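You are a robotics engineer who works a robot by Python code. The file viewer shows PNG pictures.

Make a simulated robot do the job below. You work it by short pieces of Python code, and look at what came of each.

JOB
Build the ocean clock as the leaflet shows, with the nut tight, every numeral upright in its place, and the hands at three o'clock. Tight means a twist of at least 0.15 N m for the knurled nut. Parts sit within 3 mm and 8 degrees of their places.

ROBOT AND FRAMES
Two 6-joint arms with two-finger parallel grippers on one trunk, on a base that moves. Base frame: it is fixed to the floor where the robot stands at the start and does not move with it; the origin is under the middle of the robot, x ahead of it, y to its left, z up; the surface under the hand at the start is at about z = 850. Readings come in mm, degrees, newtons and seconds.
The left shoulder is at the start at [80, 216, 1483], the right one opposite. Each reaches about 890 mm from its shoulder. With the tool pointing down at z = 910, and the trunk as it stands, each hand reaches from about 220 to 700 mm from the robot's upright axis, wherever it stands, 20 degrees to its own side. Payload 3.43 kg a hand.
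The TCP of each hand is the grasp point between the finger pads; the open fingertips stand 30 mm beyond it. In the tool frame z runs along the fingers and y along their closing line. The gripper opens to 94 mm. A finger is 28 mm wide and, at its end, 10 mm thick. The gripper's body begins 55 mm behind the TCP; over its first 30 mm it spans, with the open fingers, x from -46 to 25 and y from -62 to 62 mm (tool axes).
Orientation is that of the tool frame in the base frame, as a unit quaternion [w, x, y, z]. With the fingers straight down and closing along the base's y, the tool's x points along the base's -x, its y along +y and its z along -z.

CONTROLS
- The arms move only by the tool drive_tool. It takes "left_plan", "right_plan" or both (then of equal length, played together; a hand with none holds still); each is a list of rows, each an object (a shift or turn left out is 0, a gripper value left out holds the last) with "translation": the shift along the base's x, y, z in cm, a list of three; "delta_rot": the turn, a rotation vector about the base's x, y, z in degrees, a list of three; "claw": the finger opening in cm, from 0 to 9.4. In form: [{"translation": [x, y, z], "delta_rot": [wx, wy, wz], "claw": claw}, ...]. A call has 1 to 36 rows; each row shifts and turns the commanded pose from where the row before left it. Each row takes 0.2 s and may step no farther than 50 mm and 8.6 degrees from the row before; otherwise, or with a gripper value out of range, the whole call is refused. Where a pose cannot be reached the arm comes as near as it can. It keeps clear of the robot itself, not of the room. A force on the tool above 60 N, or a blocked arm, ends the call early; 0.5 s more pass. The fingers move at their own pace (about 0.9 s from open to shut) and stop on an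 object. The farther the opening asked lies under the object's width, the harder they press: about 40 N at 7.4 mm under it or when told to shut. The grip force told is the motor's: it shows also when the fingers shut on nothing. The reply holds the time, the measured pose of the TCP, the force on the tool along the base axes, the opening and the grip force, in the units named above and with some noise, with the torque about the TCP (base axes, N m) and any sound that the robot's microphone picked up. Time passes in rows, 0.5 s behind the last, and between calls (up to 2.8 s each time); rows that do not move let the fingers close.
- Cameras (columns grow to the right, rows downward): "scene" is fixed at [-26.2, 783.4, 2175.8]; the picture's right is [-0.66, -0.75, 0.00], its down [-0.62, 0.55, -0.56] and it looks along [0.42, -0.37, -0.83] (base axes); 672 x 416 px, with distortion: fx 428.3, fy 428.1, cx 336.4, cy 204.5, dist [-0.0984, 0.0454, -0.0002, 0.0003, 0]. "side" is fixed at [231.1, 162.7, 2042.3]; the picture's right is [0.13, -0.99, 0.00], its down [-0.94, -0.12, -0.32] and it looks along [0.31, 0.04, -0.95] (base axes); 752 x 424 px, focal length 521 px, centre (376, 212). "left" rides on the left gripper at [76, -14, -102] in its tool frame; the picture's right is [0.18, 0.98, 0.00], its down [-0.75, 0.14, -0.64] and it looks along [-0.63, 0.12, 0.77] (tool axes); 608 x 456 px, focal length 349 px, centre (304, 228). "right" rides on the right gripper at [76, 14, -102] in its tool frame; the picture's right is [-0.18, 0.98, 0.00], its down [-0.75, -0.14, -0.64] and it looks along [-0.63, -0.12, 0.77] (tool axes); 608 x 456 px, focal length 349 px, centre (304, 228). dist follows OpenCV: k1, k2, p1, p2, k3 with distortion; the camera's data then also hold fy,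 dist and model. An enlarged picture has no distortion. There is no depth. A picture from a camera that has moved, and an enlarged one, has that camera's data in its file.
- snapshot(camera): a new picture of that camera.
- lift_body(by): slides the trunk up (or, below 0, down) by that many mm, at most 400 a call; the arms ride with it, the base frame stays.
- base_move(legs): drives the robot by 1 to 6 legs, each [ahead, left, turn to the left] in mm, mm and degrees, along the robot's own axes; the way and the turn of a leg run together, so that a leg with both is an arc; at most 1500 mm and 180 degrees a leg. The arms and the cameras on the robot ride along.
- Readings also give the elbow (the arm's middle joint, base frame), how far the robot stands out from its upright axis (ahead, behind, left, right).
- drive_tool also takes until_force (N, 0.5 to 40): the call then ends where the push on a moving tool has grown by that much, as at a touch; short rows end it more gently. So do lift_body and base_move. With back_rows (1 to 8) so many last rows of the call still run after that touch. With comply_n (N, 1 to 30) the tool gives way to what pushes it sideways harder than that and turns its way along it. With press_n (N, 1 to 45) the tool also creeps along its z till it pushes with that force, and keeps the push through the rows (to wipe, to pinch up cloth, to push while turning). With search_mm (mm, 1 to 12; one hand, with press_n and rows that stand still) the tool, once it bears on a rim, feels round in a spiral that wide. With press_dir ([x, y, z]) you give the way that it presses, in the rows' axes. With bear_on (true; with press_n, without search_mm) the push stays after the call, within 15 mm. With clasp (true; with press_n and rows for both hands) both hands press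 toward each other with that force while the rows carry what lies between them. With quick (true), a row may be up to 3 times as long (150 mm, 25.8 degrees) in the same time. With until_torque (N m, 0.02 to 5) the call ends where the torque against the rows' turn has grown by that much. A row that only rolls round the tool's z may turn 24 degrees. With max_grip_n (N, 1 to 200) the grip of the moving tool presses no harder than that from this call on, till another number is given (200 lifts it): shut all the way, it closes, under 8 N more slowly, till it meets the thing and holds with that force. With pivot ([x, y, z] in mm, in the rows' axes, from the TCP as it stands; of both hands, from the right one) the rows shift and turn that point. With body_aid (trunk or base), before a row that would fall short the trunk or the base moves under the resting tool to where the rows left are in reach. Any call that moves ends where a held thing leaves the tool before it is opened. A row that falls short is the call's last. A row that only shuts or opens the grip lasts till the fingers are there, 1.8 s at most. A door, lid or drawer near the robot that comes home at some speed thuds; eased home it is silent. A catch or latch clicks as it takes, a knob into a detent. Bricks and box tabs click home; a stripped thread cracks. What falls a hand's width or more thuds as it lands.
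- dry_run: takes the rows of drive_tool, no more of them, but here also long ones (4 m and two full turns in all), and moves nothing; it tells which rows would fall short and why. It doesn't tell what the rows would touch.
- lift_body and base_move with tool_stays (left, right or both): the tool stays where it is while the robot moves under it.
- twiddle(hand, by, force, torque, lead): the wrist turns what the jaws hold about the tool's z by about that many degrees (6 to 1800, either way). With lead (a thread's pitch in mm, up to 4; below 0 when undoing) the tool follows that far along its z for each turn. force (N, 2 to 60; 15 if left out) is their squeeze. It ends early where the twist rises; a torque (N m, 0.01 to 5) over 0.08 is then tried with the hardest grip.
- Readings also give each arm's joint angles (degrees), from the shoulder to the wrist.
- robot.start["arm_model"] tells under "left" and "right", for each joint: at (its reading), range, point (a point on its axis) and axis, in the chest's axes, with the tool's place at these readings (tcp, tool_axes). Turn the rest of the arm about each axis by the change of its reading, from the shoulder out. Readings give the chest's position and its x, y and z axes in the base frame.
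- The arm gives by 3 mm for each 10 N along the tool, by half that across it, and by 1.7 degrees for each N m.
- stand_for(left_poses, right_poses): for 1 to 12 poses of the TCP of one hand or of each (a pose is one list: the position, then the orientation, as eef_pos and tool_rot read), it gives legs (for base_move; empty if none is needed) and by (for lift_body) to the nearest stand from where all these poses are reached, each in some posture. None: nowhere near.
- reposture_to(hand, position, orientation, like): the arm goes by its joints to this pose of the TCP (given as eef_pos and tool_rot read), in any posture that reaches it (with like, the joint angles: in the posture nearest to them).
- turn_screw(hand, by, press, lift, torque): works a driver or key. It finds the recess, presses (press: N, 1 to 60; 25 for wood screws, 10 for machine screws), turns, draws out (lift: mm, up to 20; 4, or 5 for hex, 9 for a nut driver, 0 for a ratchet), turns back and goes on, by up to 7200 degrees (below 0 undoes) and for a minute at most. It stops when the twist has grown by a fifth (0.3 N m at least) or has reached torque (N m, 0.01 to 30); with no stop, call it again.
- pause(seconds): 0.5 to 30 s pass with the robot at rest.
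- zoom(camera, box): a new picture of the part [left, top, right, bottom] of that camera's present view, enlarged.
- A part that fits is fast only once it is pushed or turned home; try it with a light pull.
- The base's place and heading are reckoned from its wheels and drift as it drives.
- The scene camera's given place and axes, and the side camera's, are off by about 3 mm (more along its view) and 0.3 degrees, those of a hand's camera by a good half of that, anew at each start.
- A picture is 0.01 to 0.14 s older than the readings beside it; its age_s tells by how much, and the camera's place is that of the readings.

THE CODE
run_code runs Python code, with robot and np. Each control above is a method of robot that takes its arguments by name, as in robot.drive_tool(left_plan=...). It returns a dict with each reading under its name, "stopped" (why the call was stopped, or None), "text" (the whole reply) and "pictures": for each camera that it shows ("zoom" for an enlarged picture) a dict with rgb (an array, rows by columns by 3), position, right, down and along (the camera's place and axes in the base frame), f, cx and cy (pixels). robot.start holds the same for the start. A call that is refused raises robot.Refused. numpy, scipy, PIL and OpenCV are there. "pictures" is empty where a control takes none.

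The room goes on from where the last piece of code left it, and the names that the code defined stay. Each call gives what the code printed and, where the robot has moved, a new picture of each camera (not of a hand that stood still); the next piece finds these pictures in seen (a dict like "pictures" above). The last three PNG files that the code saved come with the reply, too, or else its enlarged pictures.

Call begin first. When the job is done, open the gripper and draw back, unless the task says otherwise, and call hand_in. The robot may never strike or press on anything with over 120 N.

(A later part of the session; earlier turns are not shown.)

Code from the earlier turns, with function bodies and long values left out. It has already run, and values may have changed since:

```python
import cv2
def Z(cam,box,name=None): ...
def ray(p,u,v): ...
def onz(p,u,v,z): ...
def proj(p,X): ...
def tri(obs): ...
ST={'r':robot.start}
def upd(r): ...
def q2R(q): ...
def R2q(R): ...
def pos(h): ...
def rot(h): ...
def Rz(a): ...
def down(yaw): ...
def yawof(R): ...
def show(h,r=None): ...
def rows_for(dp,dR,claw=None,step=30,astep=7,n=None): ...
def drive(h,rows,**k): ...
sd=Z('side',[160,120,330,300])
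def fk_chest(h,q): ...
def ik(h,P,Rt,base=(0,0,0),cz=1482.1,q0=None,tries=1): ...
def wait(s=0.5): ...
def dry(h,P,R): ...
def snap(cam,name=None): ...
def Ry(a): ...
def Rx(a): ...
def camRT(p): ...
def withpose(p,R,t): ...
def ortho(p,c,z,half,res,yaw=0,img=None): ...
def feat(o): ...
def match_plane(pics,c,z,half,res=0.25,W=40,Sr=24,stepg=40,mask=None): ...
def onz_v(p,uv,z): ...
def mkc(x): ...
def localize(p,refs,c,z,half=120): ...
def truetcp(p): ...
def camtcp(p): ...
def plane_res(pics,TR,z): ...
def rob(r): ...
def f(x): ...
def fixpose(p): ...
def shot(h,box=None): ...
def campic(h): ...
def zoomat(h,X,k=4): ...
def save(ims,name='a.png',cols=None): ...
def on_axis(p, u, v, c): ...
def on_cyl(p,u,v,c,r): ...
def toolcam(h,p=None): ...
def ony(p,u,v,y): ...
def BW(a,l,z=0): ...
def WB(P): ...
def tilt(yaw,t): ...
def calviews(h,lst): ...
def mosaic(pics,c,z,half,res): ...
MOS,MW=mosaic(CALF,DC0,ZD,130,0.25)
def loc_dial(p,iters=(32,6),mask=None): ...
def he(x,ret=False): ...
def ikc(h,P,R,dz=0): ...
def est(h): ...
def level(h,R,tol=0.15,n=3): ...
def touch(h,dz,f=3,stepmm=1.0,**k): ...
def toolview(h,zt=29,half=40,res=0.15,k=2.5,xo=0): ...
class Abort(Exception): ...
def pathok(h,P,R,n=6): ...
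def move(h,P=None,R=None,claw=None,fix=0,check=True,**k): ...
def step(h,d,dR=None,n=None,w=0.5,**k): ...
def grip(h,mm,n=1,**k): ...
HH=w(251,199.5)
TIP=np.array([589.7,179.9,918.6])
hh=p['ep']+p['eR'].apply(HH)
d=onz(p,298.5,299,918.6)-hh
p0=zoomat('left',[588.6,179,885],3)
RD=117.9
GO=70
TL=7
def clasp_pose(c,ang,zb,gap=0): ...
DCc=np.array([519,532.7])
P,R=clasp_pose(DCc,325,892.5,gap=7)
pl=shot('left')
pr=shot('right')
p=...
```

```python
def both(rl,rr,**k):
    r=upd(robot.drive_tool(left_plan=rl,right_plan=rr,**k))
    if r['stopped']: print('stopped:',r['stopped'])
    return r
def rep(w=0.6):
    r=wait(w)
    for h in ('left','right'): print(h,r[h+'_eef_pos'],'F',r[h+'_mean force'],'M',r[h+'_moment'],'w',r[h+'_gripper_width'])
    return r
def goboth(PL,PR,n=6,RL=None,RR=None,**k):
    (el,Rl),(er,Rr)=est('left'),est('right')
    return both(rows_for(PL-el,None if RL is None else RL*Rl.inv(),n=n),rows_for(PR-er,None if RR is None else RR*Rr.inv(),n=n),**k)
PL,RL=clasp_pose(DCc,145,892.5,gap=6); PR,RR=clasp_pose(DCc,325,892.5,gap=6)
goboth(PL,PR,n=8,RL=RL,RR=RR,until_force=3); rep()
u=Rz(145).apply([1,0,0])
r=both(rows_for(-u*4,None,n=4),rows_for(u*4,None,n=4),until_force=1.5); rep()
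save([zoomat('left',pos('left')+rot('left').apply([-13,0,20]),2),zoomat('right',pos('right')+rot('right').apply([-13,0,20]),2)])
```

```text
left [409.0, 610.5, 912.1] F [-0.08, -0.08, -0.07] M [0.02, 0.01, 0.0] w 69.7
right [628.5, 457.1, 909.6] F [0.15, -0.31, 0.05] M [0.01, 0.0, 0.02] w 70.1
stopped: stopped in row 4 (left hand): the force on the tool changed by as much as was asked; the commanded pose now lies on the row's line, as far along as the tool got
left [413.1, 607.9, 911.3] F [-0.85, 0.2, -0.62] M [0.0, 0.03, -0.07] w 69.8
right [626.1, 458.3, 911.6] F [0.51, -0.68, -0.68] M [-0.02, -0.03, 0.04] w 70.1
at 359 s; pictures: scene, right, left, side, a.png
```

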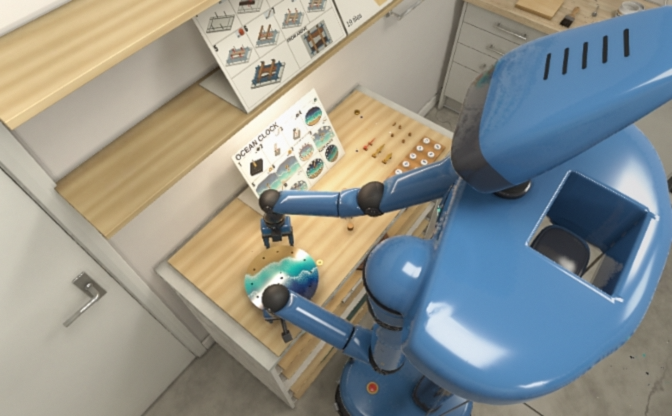

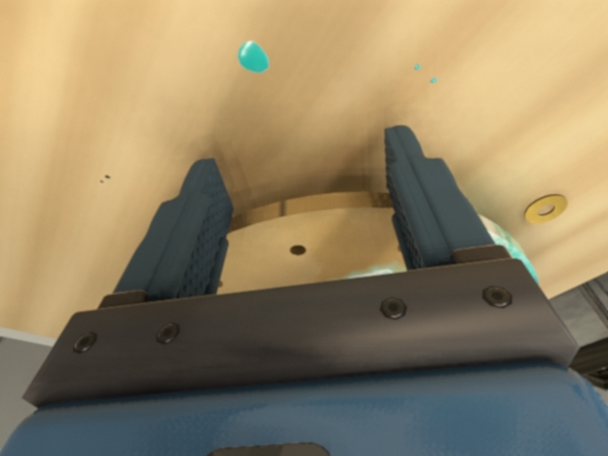

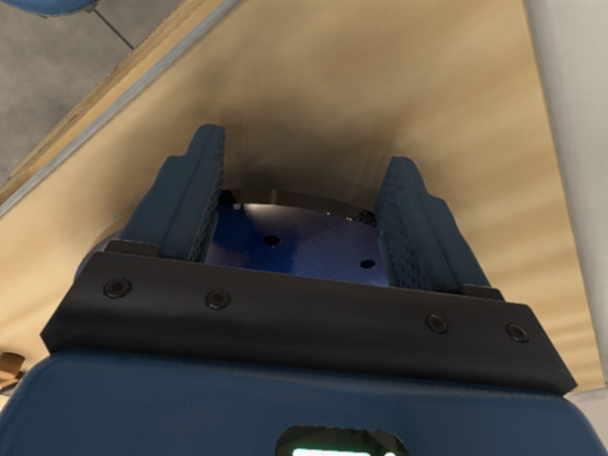

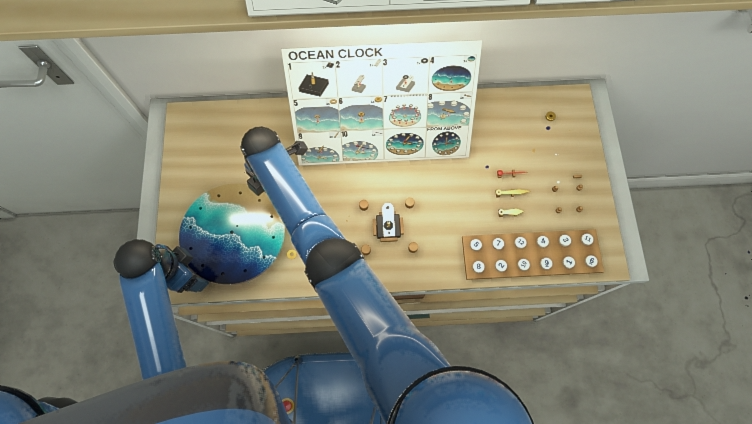

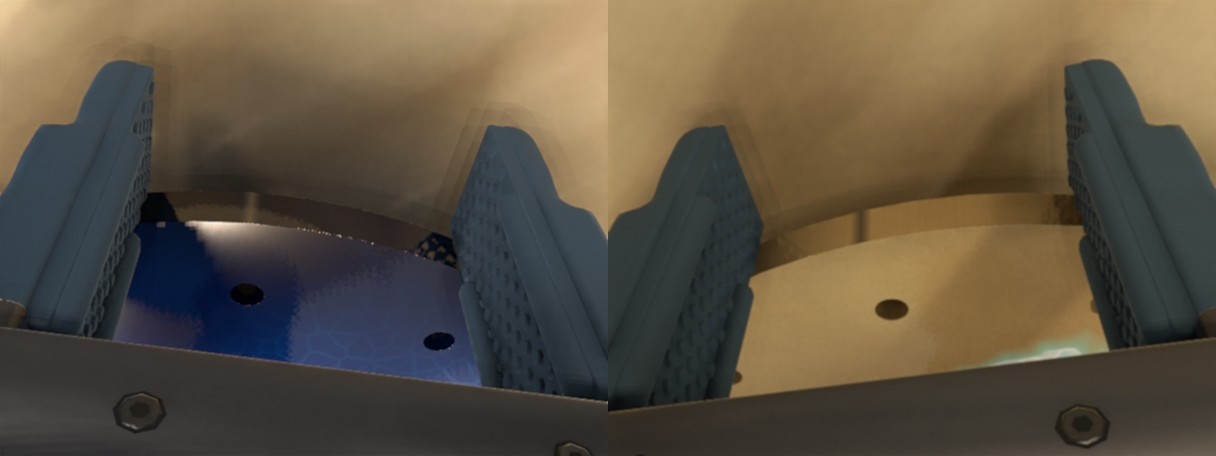

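```python
def mid(): 
    a=pos('left')+rot('left').apply([-13,0,17]); b=pos('right')+rot('right').apply([-13,0,17]); return (a+b)/2
def carry(d,ang=0,n=None,f=18,hold=0,ease=True,**k):
    d=np.array(d,float); n=n or max(1,int(np.ceil(max(np.linalg.norm(d)/12,abs(ang)/3.5))))
    wv=np.ones(n)
    if ease and n>3: wv[0]=wv[-1]=0.4
    wv/=wv.sum()
    rows=[{'translation':(d*x/10).tolist(),'delta_rot':[0,0,float(ang*x)]} for x in wv]+[{'translation':[0,0,0]}]*hold
    r=both(rows,rows,clasp=True,press_n=f,pivot=(mid()-pos('right')).tolist(),**k); return r
r=carry([0,0,0],n=8); print(r['text']); rep(); rep()
r=carry([0,0,6],n=6); rep(); print(mid())
save([zoomat('left',pos('left')+rot('left').apply([-13,0,20]),2),zoomat('right',pos('right')+rot('right').apply([-13,0,20]),2)])
```

```text
time: 360.4
left_eef_pos: [413.4, 606.8, 911.2]
left_tool_rot: [0.049, 0.302, 0.952, -0.015]
left_force: [-14.0, 11.4, 2.6]
left_mean force: [-12.92, 10.48, 1.07]
left_moment: [0.26, 0.29, -0.18]
left_gripper_width: 69.7
left_finger_force: 0.1
left_joint angles: [12.7, -8.4, 0.0, 112.6, 5.0, -101.0, -56.5]
left_elbow: [102.6, 497.9, 1074.4]
right_eef_pos: [626.2, 459.1, 912.2]
right_tool_rot: [-0.014, 0.954, -0.297, -0.048]
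right_force: [13.8, -9.6, -0.8]
right_mean force: [12.68, -9.17, -0.26]
right_moment: [-0.27, -0.29, 0.35]
right_gripper_width: 70.4
right_finger_force: 0.7
right_joint angles: [-29.3, 43.3, 0.0, 38.2, 5.6, -83.2, -107.0]
right_elbow: [400.0, 253.2, 1202.1]
left joints allow a turn about the tool's z of: [110.0, -220.0]
right joints allow a turn about the tool's z of: [270.0, -60.0]
trunk travel left (down, up): [-770.0, 70.0]
robot x, y, heading: [69.7, 278.2, 9.6]
stands out: [650.0, 408.0, 371.0, 350.0]
chest position: [75.6, 278.1, 1437.9]
chest axes: [[0.9855, 0.1696, -0.0002], [-0.1696, 0.9855, -0.0003], [0.0001, 0.0003, 1.0]]
stops so far: 1
left [413.5, 606.7, 911.2] F [-14.24, 11.94, 1.18] M [0.23, 0.33, -0.19] w 69.7
right [626.2, 459.0, 912.2] F [13.86, -10.11, -0.32] M [-0.28, -0.27, 0.32] w 70.4
left [413.5, 606.7, 911.2] F [-14.35, 11.44, 0.97] M [0.25, 0.31, -0.18] w 69.7
right [626.2, 459.0, 912.2] F [14.0, -10.04, -0.07] M [-0.26, -0.25, 0.34] w 70.4
left [413.4, 605.9, 916.6] F [-14.38, 10.78, -2.16] M [0.27, 0.34, -0.15] w 69.8
right [626.9, 457.7, 915.9] F [14.46, -10.78, -1.62] M [-0.28, -0.31, 0.32] w 70.4
[520.11 531.69 900.66]
at 364 s; pictures: scene, right, left, side, a.png
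```

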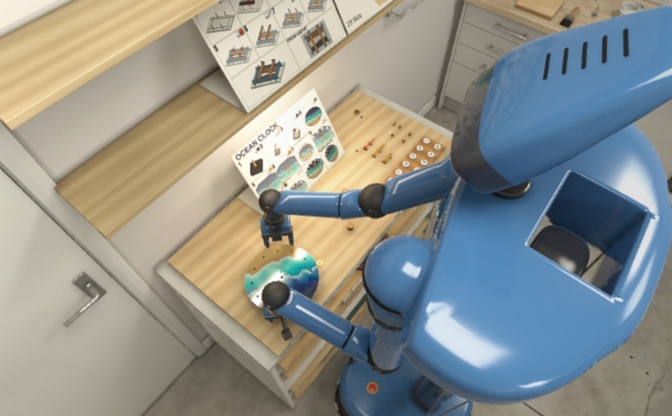

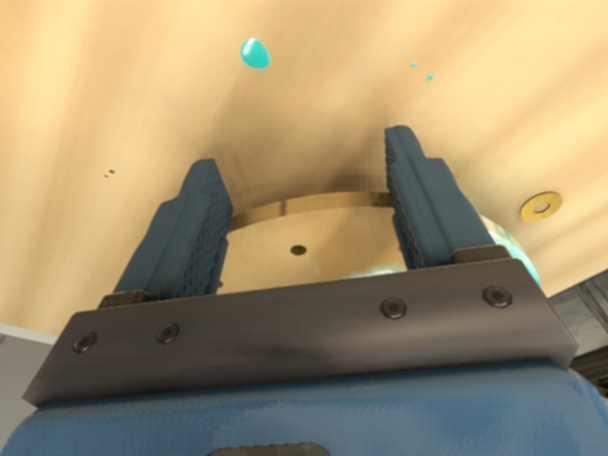

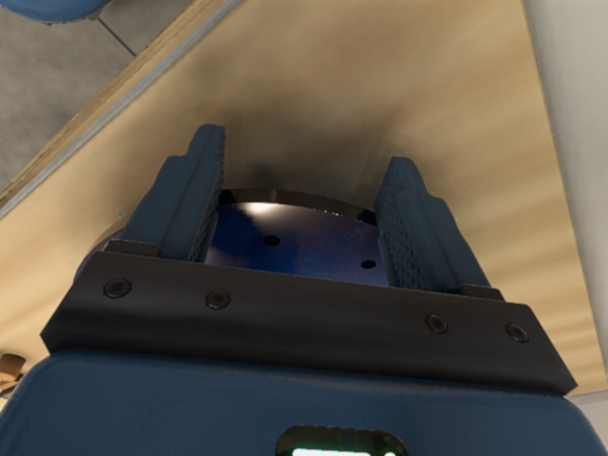

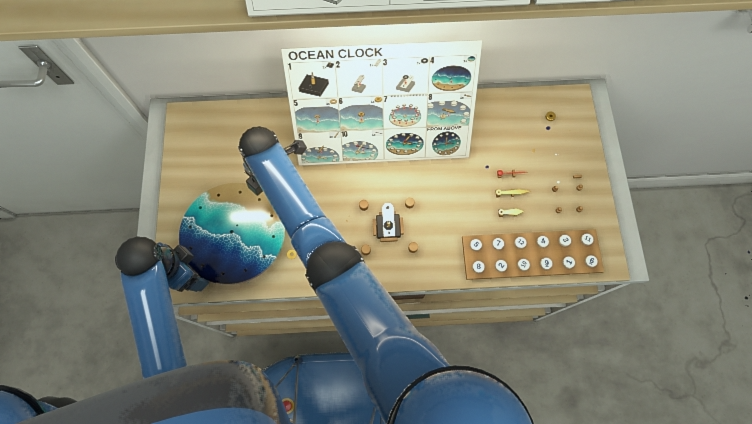

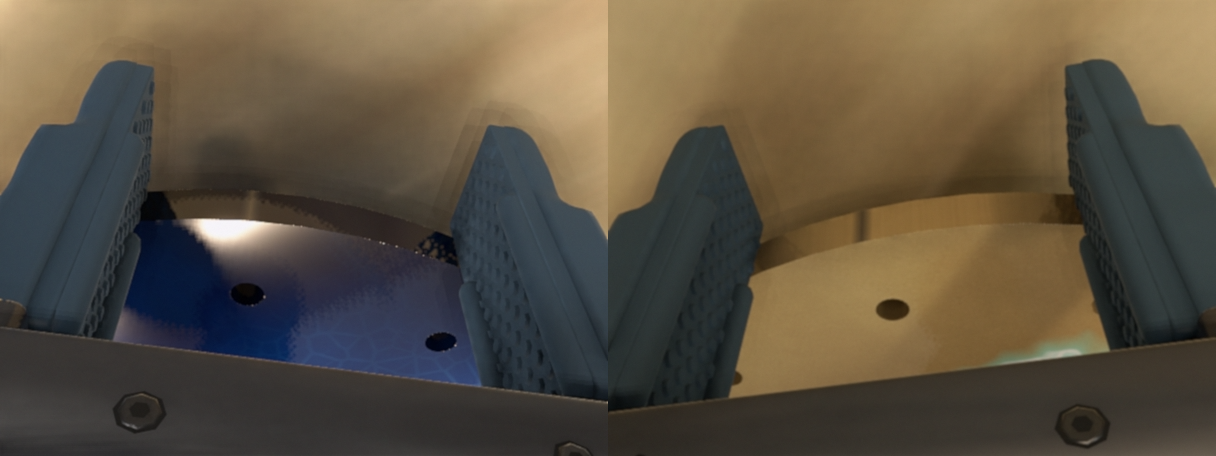

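```python
r=carry([0,0,3],n=2); 
r=carry([0,0,0],-46); rep(); print(mid())
r=carry([0,0,0],-46); rep(); print(mid()); show('left');show('right')
save([zoomat('left',pos('left')+rot('left').apply([-13,0,20]),2),zoomat('right',pos('right')+rot('right').apply([-13,0,20]),2)])
```

```text
left [494.6, 658.5, 921.6] F [-3.3, 18.87, -1.39] M [0.42, 0.19, -0.35] w 69.7
right [535.4, 401.1, 916.3] F [3.24, -18.83, -1.81] M [-0.38, -0.19, 0.16] w 70.4
[514.91 529.74 903.35]
left [588.9, 635.4, 922.8] F [10.15, 15.13, -1.27] M [0.38, -0.2, -0.36] w 70.4
right [432.5, 426.9, 915.3] F [-10.44, -14.86, -2.24] M [-0.37, 0.21, 0.12] w 70.4
[510.56 531.21 903.39]
left t 372.4 pos [588.9, 635.4, 922.8] yaw -127.70 z [-0.062, -0.077, -0.995] F [10.6, 15.1, -1.3] M [0.38, -0.2, -0.36] w 70.4 ff 1.6 J [7.2, 24.7, 0.0, 72.4, 3.3, -101.8, -144.0] stop None
right t 372.4 pos [432.5, 426.9, 915.3] yaw 53.29 z [0.055, 0.077, -0.996] F [-9.8, -15.0, -2.3] M [-0.37, 0.21, 0.12] w 70.4 ff 0.6 J [-45.7, 8.0, 0.0, 95.1, -0.2, -97.6, 2.2] stop None
at 372 s; pictures: scene, right, left, side, a.png
```

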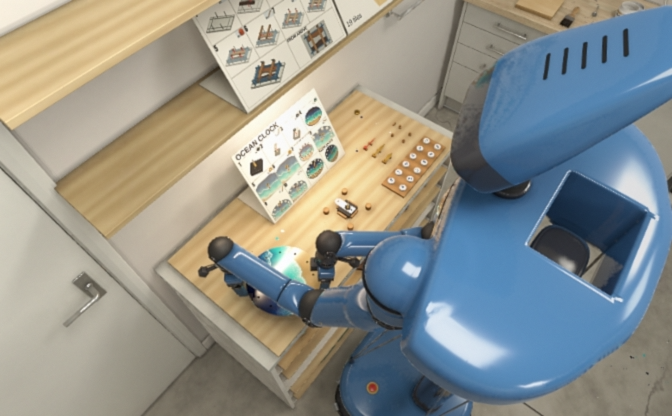

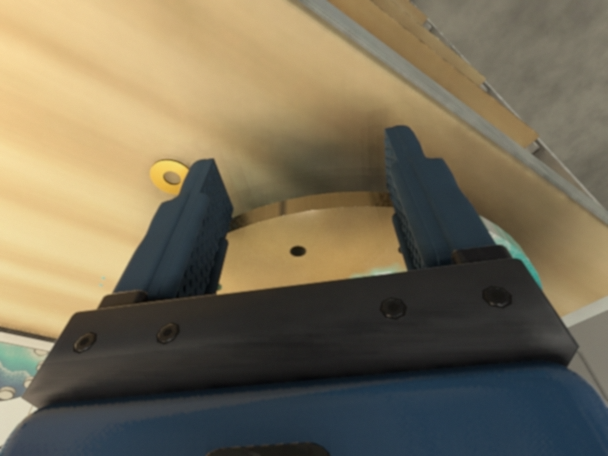

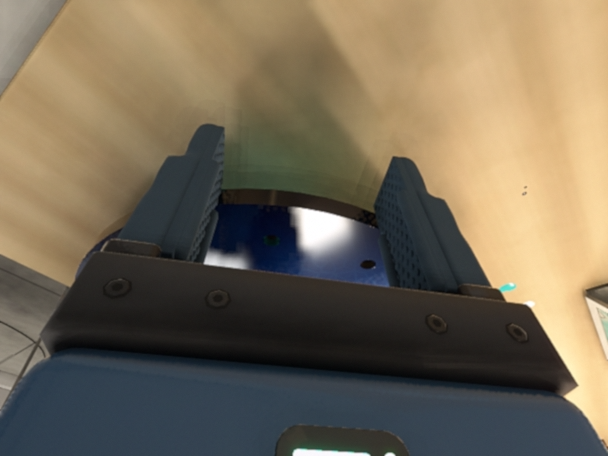

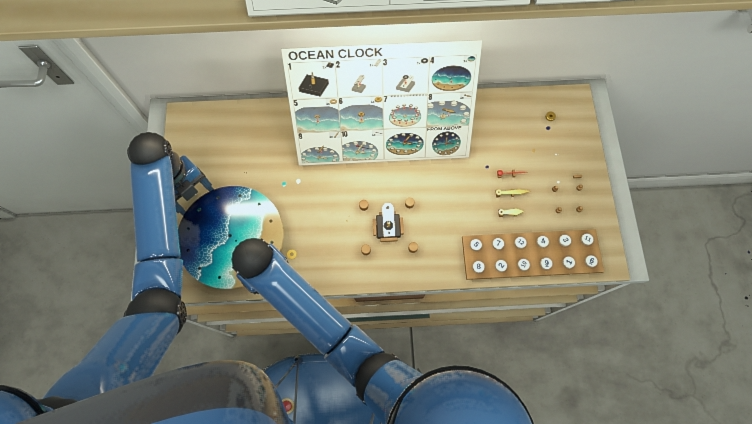

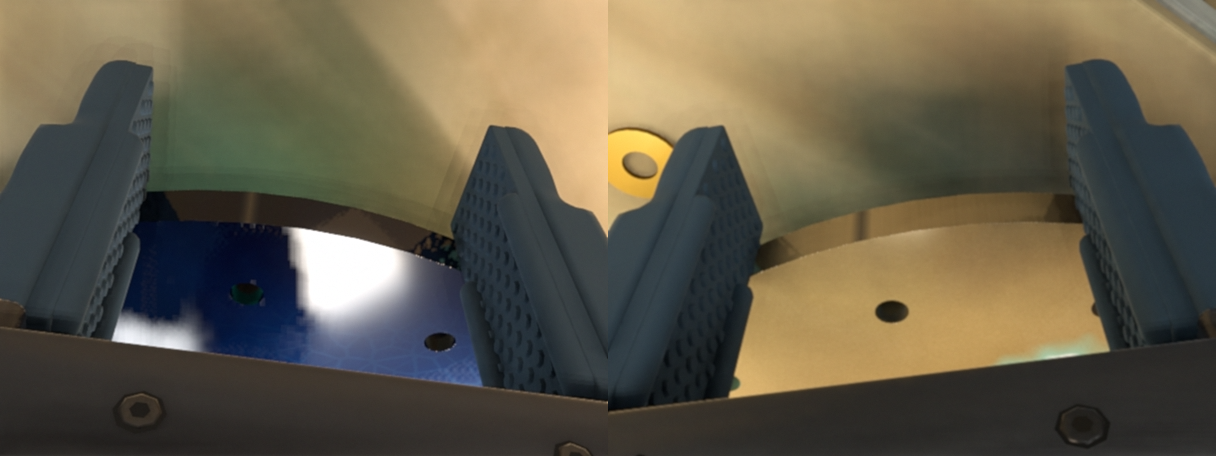

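```python
def carry2(dl,dr,n=4,f=18,**k):
    return both(rows_for(dl,None,n=n),rows_for(dr,None,n=n),clasp=True,press_n=f,**k)
d=np.r_[DCc-mid()[:2],0]; dz=pos('left')[2]-pos('right')[2]
carry2(d+[0,0,-dz/2],d+[0,0,dz/2],n=5); rep(); print(mid())
r=carry([0,0,-12],n=12,until_force=2.5); rep(); print(mid())
```

```text
left [596.2, 636.5, 918.0] F [10.73, 15.49, -1.87] M [0.39, -0.23, -0.34] w 70.4
right [439.7, 430.4, 919.9] F [-10.82, -15.33, -1.19] M [-0.39, 0.18, 0.16] w 70.4
[517.83 533.51 903.32]
stopped: stopped in row 7 (left hand): the force on the tool changed by as much as was asked; the commanded pose now lies on the row's line, as far along as the tool got
left [597.7, 637.0, 914.7] F [2.12, 2.42, 0.74] M [0.03, -0.02, -0.05] w 69.6
right [441.2, 429.3, 915.7] F [-1.33, -1.26, 0.06] M [-0.02, -0.02, 0.01] w 70.1
[519.33 533.21 899.53]
at 377 s; pictures: scene, right, left, side
```

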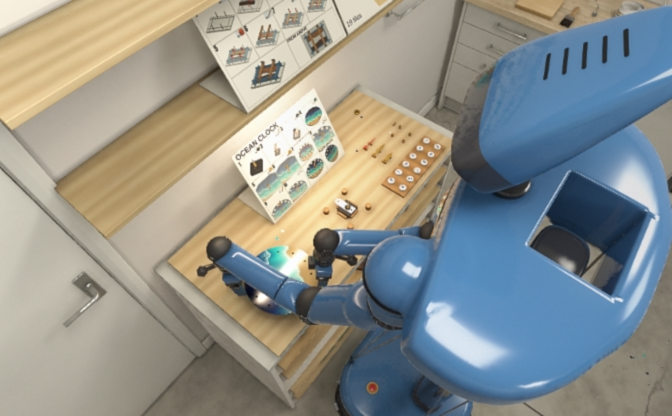

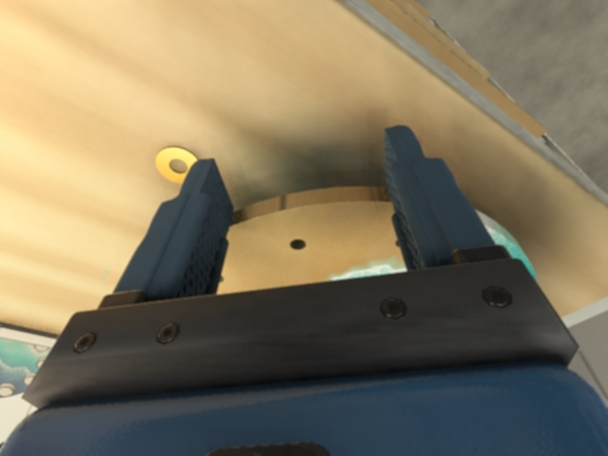

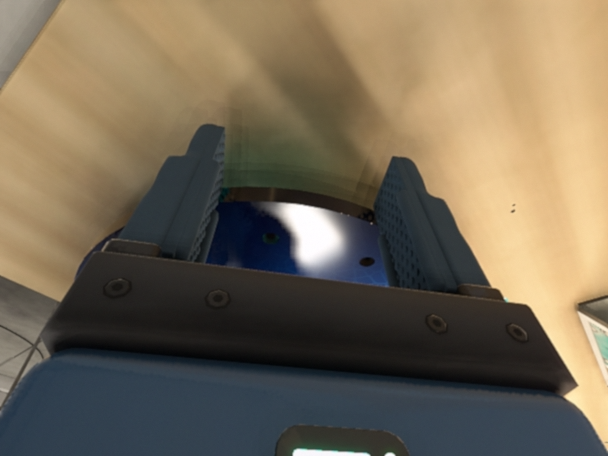

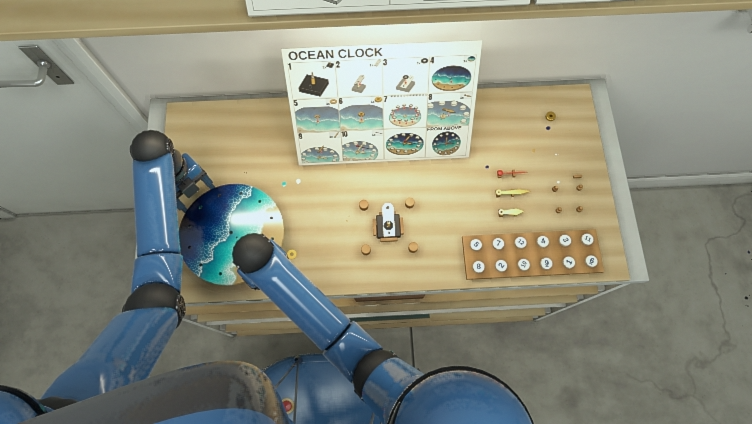

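```python
u=Rz(53).apply([1,0,0])
both(rows_for(u*12,None,n=3),rows_for(-u*12,None,n=3)); wait(0.5)
rows=[{'delta_rot':[0,0,94/20]}]*20
both(rows,rows,pivot=(np.r_[DCc,900]-pos('right')).tolist()); rep()
A12=150.43; SC=1.0048
def dial_pose(p,c,z,a12,iters=(40,8),mask=None,rmax=108):
    """centre and 12 o'clock direction of the dial whose top is at height z"""
    F=feat(MOS); n=F.shape[0]; W=36; c=np.array(c[:2],float)
    for Sr in iters:
        o,w=ortho(p,c,z,130*SC+1e-6,0.25*SC,yaw=a12-A12); G=feat(o)
        m=np.full(p['rgb'].shape[:2],255,np.uint8) if mask is None else mask
        M=ortho(p,c,z,130*SC+1e-6,0.25*SC,yaw=a12-A12,img=m)[0]>250
        X=[];Y=[]
        for u in range(W+Sr,n-W-Sr,36):
            for v in range(W+Sr,n-W-Sr,36):
                if np.hypot(u-n/2,v-n/2)*0.25>rmax or not M[v-W:v+W,u-W:u+W].all(): continue
                T=F[v-W:v+W,u-W:u+W]
                if T.std()<3: continue
                s=cv2.matchTemplate(G[v-W-Sr:v+W+Sr,u-W-Sr:u+W+Sr],T,cv2.TM_CCOEFF_NORMED)
                _,mx,_,(x,y)=cv2.minMaxLoc(s)
                if mx<0.7 or x in(0,2*Sr) or y in (0,2*Sr): continue
                dx=(s[y,x-1]-s[y,x+1])/(2*(s[y,x-1]-2*s[y,x]+s[y,x+1]));dy=(s[y-1,x]-s[y+1,x])/(2*(s[y-1,x]-2*s[y,x]+s[y+1,x]))
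                X.append(w(u,v)[:2]-c);Y.append(w(u+x+dx-Sr,v+y+dy-Sr)[:2]-c)
        if len(X)<5: return None
        A,inl=cv2.estimateAffinePartial2D(np.array(X),np.array(Y),ransacReprojThreshold=0.7)
        c=c+A[:,2]; a12+=np.degrees(np.arctan2(A[1,0],A[0,0]))
    return c,a12,np.hypot(A[0,0],A[1,0]),int(inl.sum())
print('start pose in side cam',dial_pose(sd,DCc,900.5,150.4))
p=zoomat('side',[519,533,900],3.5); print(dial_pose(p,DCc,900.5,58)); save([p])
```

```text
left [399.0, 609.6, 915.0] F [0.02, 0.35, 0.02] M [0.01, -0.01, 0.02] w 69.5
right [635.1, 455.5, 914.3] F [0.1, -0.13, 0.04] M [-0.03, 0.01, 0.0] w 70.1
start pose in side cam (array([518.27, 532.44]), np.float64(150.41792097226283), np.float64(1.0126792713982633), 275)
(array([517.59, 534.1 ]), np.float64(58.64954064098411), np.float64(1.0123411466250374), 276)
at 383 s; pictures: scene, right, left, side, a.png
```

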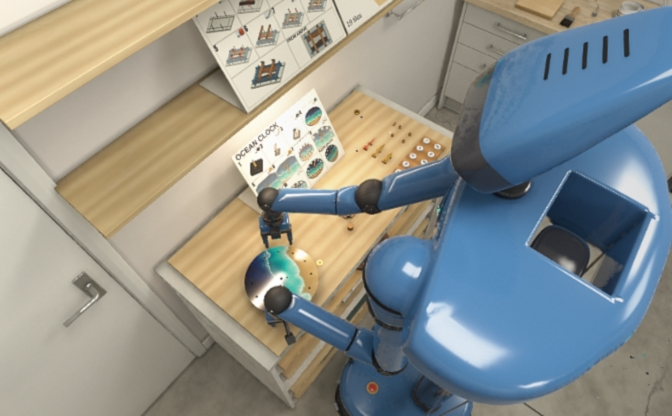

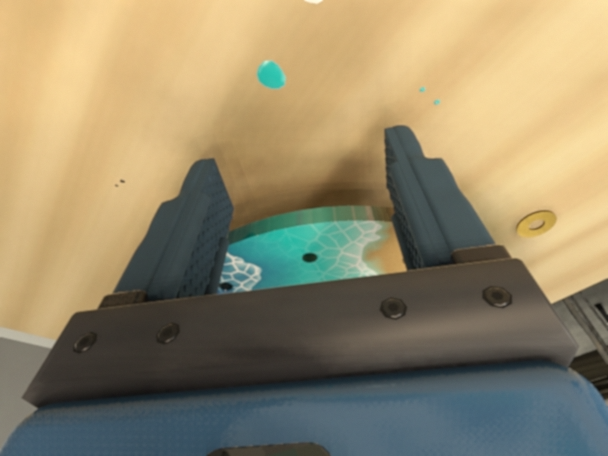

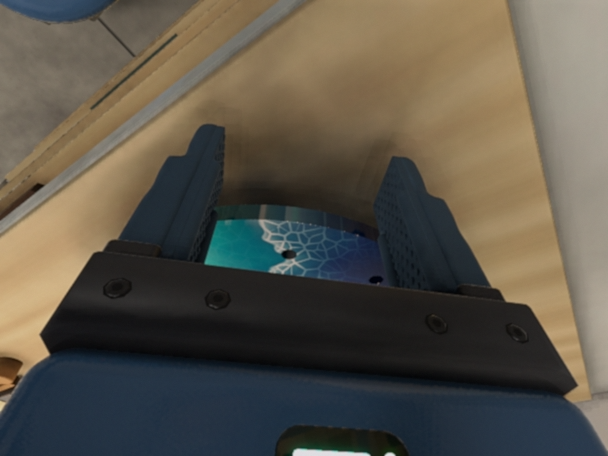

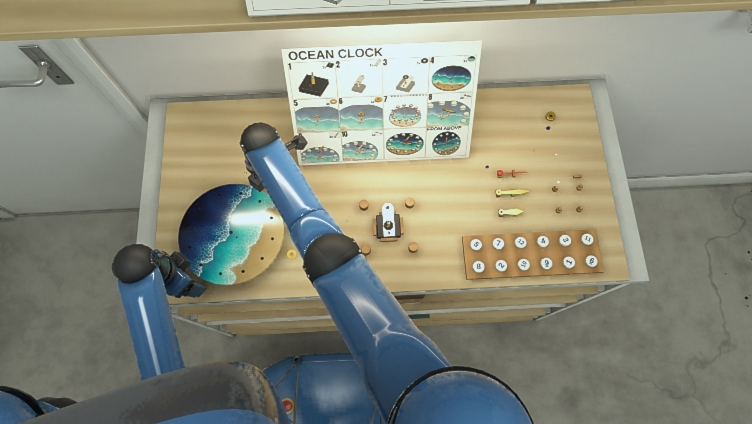

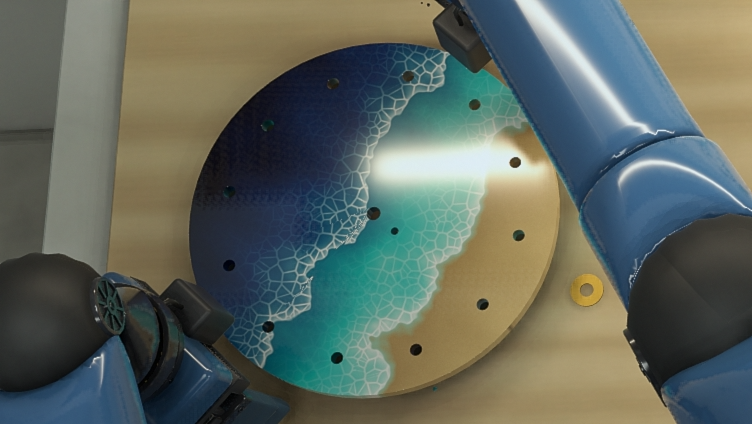

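```python
SM=zoomat('side',[589.7,179.9,900],6)
DCc=np.array([518.3,534.4])
PL,RL=clasp_pose(DCc,148.4,892.3,gap=6); PR,RR=clasp_pose(DCc,328.4,892.3,gap=6)
goboth(PL,PR,n=4,RL=RL,RR=RR); rep()
u=Rz(148.4).apply([1,0,0])
r=both(rows_for(-u*5,None,n=5),rows_for(u*5,None,n=5),until_force=1.5); rep()
r=carry([0,0,0],n=8); rep()
r=carry([0,0,10],n=5); rep(); print(mid())
o,w=ortho(SM,[589.7,179.9],918.6,30,0.1,yaw=10)
save([SM,o])
```

```text
left [404.2, 605.4, 910.4] F [0.03, 0.31, -0.24] M [0.0, -0.02, 0.01] w 69.5
right [633.7, 462.7, 911.7] F [0.09, -0.04, 0.04] M [0.0, 0.02, -0.01] w 70.1
stopped: stopped in row 5 (left hand): the force on the tool changed by as much as was asked; the commanded pose now lies on the row's line, as far along as the tool got
left [406.5, 602.8, 910.1] F [-0.04, 0.45, 0.02] M [0.02, 0.0, 0.01] w 69.5
right [629.6, 464.5, 910.5] F [0.61, 0.29, -0.18] M [-0.03, -0.03, -0.04] w 70.2
left [407.9, 601.6, 910.0] F [-15.9, 9.62, 0.69] M [0.22, 0.3, -0.04] w 69.6
right [630.3, 465.7, 911.6] F [14.85, -9.41, -0.13] M [-0.27, -0.34, 0.06] w 70.1
left [409.2, 602.2, 917.9] F [-16.34, 9.73, -1.79] M [0.27, 0.36, -0.02] w 70.0
right [630.2, 465.1, 921.6] F [16.07, -10.34, -1.48] M [-0.26, -0.39, 0.07] w 70.2
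[519.7  533.7  904.16]
at 392 s; pictures: scene, right, left, side, a.png
```

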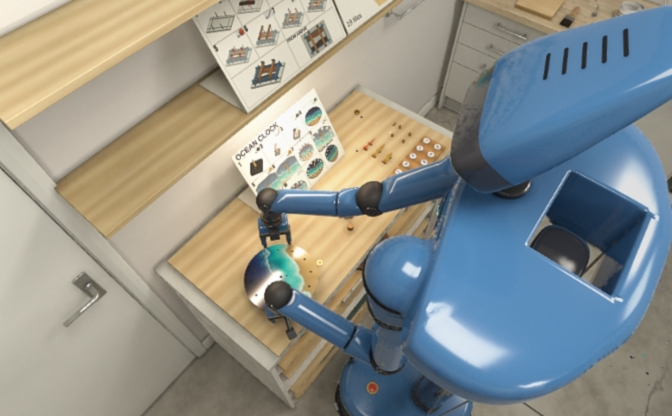

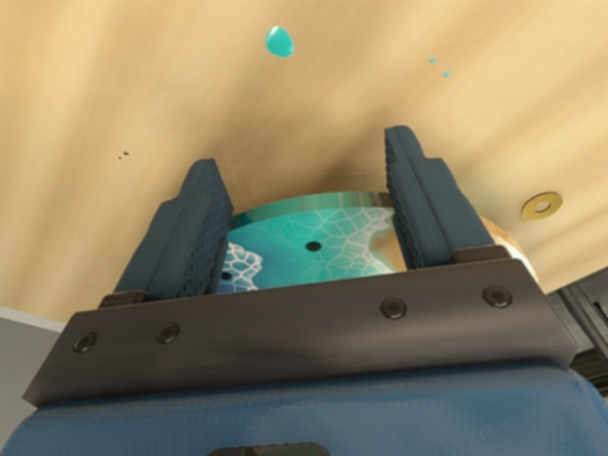

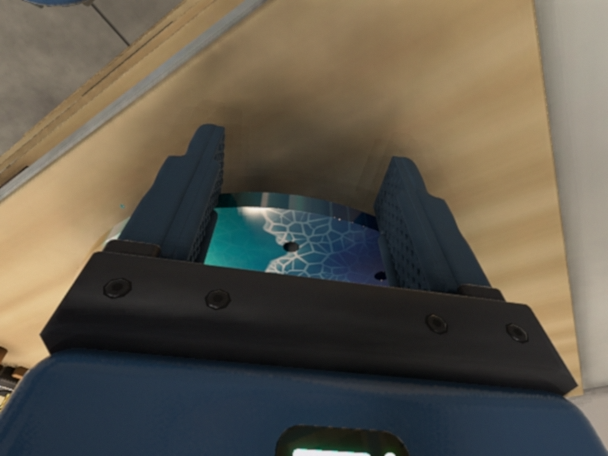

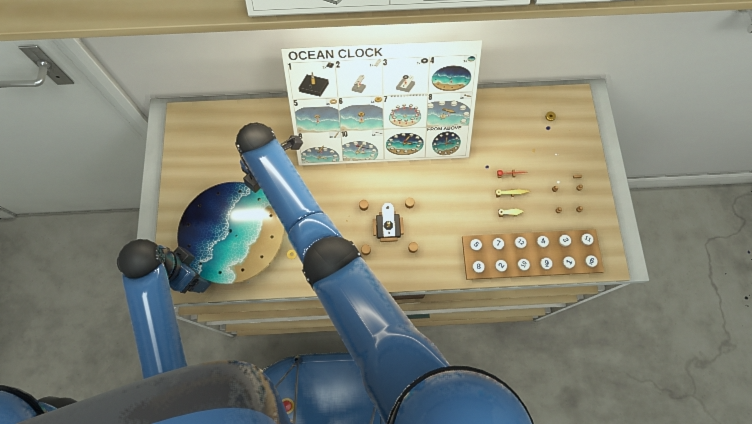

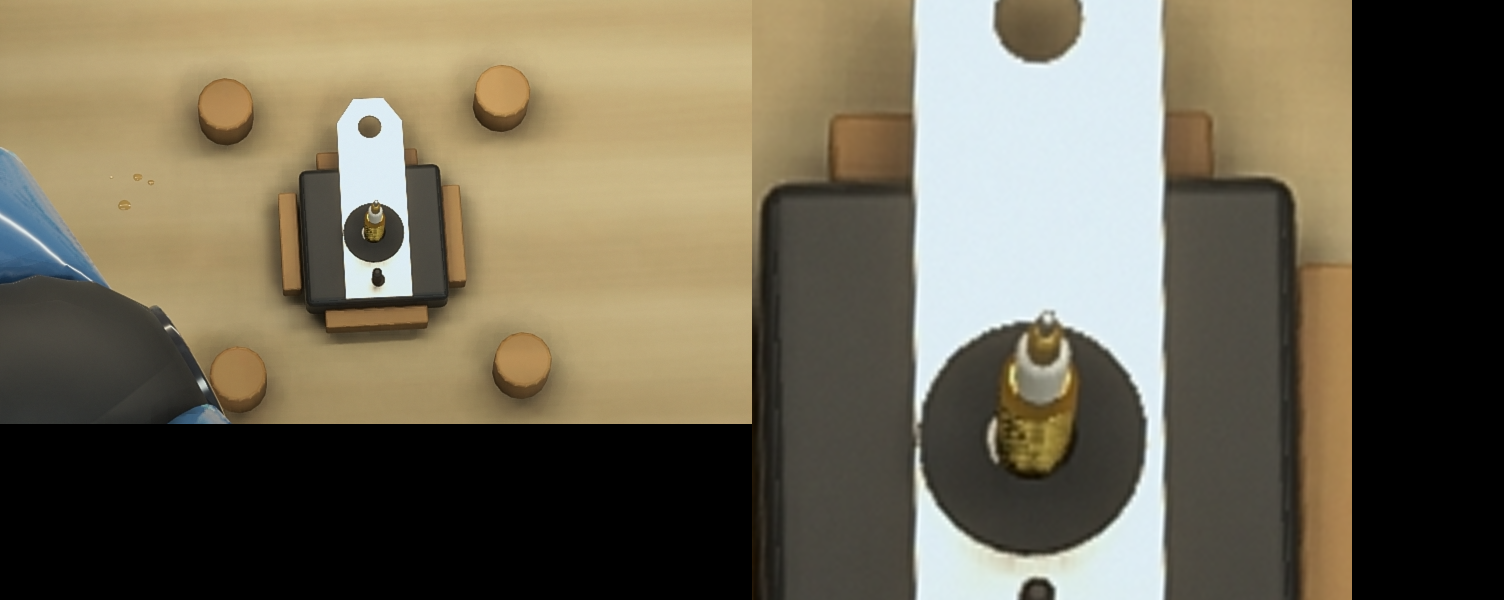

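```python
TIPS=w(296.5,319.5); print(TIPS)
def lev(d=(0,0,0),n=3):
    dz=pos('left')[2]-pos('right')[2]; d=np.array(d,float)
    carry2(d+[0,0,-dz/2],d+[0,0,dz/2],n=n)
lev([0,0,20],n=4); wait(0.5)
r=carry([0,0,0],-48.4); rep(); print(mid())
T=np.array([589.7,179.9,937])
m=mid(); d=(T-m)/2; d[2]=937-m[2]
lev([0,0,d[2]]); wait(0.5); d[2]=0
r=carry(d); rep(); print(mid())
```

```text
[587.72 179.91 918.6 ]
left [493.6, 659.1, 942.1] F [-4.56, 19.94, -0.89] M [0.35, 0.19, -0.13] w 70.6
right [537.3, 401.9, 938.3] F [5.07, -19.77, -2.61] M [-0.5, -0.19, -0.22] w 70.4
[515.55 530.48 924.62]
left [532.2, 475.5, 951.9] F [0.51, 0.11, -0.12] M [0.0, 0.0, -0.01] w 69.7
right [572.5, 237.1, 955.3] F [0.22, 0.2, 0.35] M [0.0, -0.02, 0.02] w 69.9
[552.38 356.3  938.33]
at 403 s; pictures: scene, right, left, side
```

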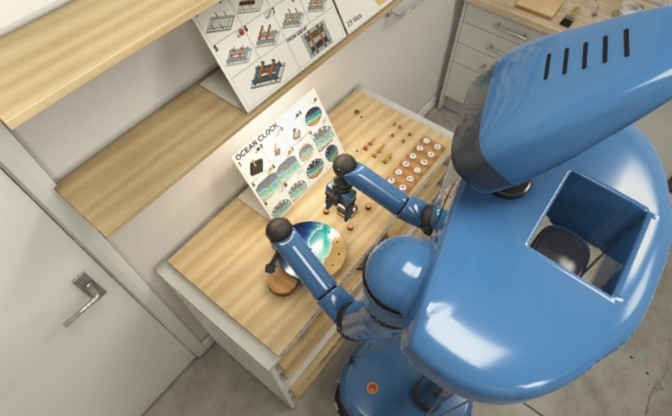

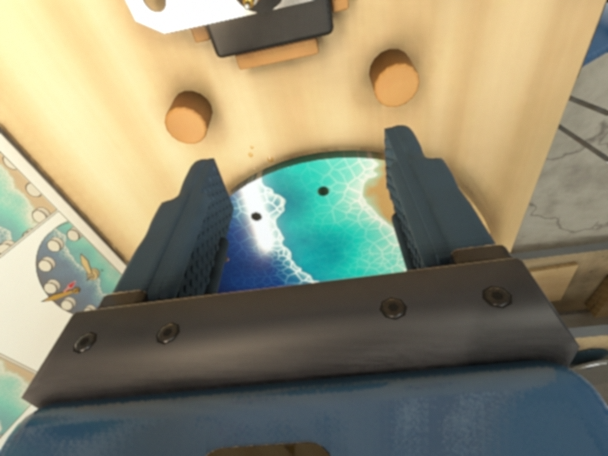

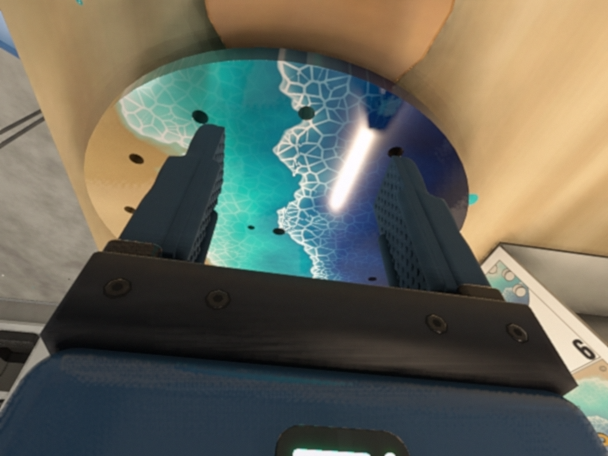

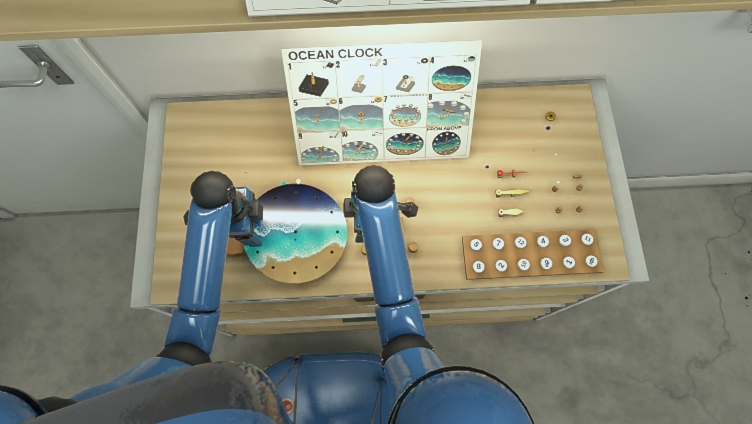

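```python
print(r['text'])
p=zoomat('side',[545,390,880],3); s2=Z('scene',[250,180,390,310])
for z in (871,880,890): print(z,dial_pose(p,[548,385],z,10))
save([p,s2])
save([shot('left',[100,0,500,300]),shot('right',[100,0,500,300])],'b.png')
```

```text
time: 402.3
left_eef_pos: [532.3, 475.1, 951.7]
left_tool_rot: [0.047, 0.643, 0.764, -0.039]
left_force: [0.0, 0.0, 1.2]
left_moment: [0.01, -0.06, 0.04]
left_gripper_width: 69.7
left_finger_force: 0.0
left_joint angles: [-10.4, 9.7, 0.0, 99.5, 7.3, -107.6, -77.2]
left_elbow: [216.1, 502.0, 1084.7]
right_eef_pos: [572.6, 236.8, 955.2]
right_tool_rot: [-0.043, 0.765, -0.641, -0.047]
right_force: [0.1, 0.9, -0.7]
right_moment: [-0.02, -0.02, 0.03]
right_gripper_width: 69.9
right_finger_force: 0.1
right_joint angles: [-9.2, 9.3, 0.0, 100.2, 7.4, -107.9, -78.7]
right_elbow: [279.4, 109.3, 1086.9]
left joints allow a turn about the tool's z of: [90.0, -250.0]
right joints allow a turn about the tool's z of: [250.0, -90.0]
trunk travel left (down, up): [-769.0, 71.0]
robot x, y, heading: [69.7, 278.2, 9.6]
stands out: [533.0, 408.0, 371.0, 350.0]
chest position: [75.8, 277.6, 1437.9]
chest axes: [[0.9855, 0.1696, -0.0002], [-0.1696, 0.9855, 0.0001], [0.0002, -0.0001, 1.0]]
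stops so far: 1
871 (array([546.39, 392.89]), np.float64(7.410530851686687), np.float64(1.019854868477907), 75)
880 (array([544.55, 391.31]), np.float64(7.437421942523612), np.float64(1.0249369941636295), 77)
890 (array([541.68, 389.22]), np.float64(7.4183480197683345), np.float64(1.0119615123289578), 96)
at 403 s; pictures: a.png, b.png
```

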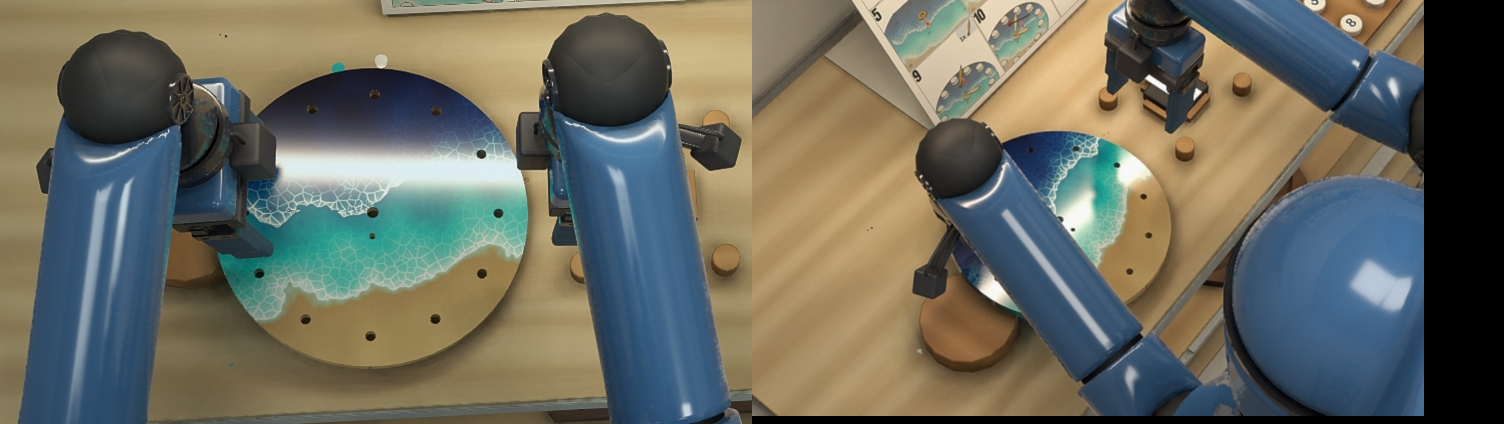

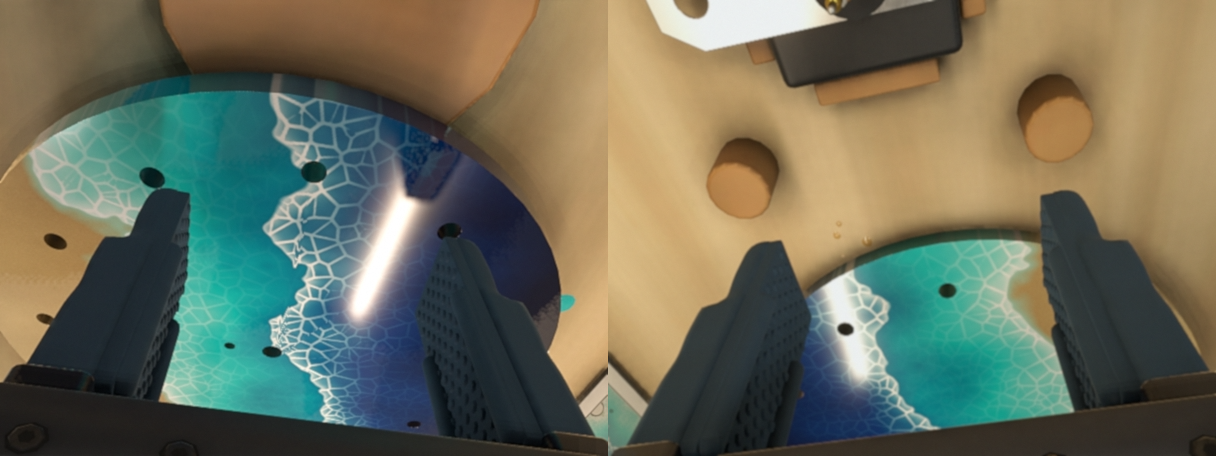

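```python
move('left',[470,690,965],down(-80))
move('right',BW(602,158,935),down(100),claw=50)
pr=shot('right'); 
o,w=ortho(pr,BW(602,200),870.5,80,0.25,yaw=100)
p=zoomat('side',[540,400,880],3)
save([pr,o,p],cols=2)
```

```text
left t 406.4 pos [469.1, 689.1, 965.5] yaw -79.86 z [-0.001, -0.004, -1.0] F [0.6, 1.5, -0.4] M [0.0, 0.02, -0.02] w 69.7 ff 0.0 J [18.1, 8.3, 0.0, 103.8, 0.2, -112.2, -107.7] stop None
right t 408.1 pos [564.0, 259.7, 933.8] yaw 99.98 z [-0.0, 0.003, -1.0] F [-0.5, 1.1, -0.3] M [-0.02, -0.04, -0.03] w 50.0 ff 0.2 J [-16.0, 10.1, 0.0, 95.8, 0.1, -105.9, -74.3] stop None
at 408 s; pictures: scene, right, left, side, a.png
```

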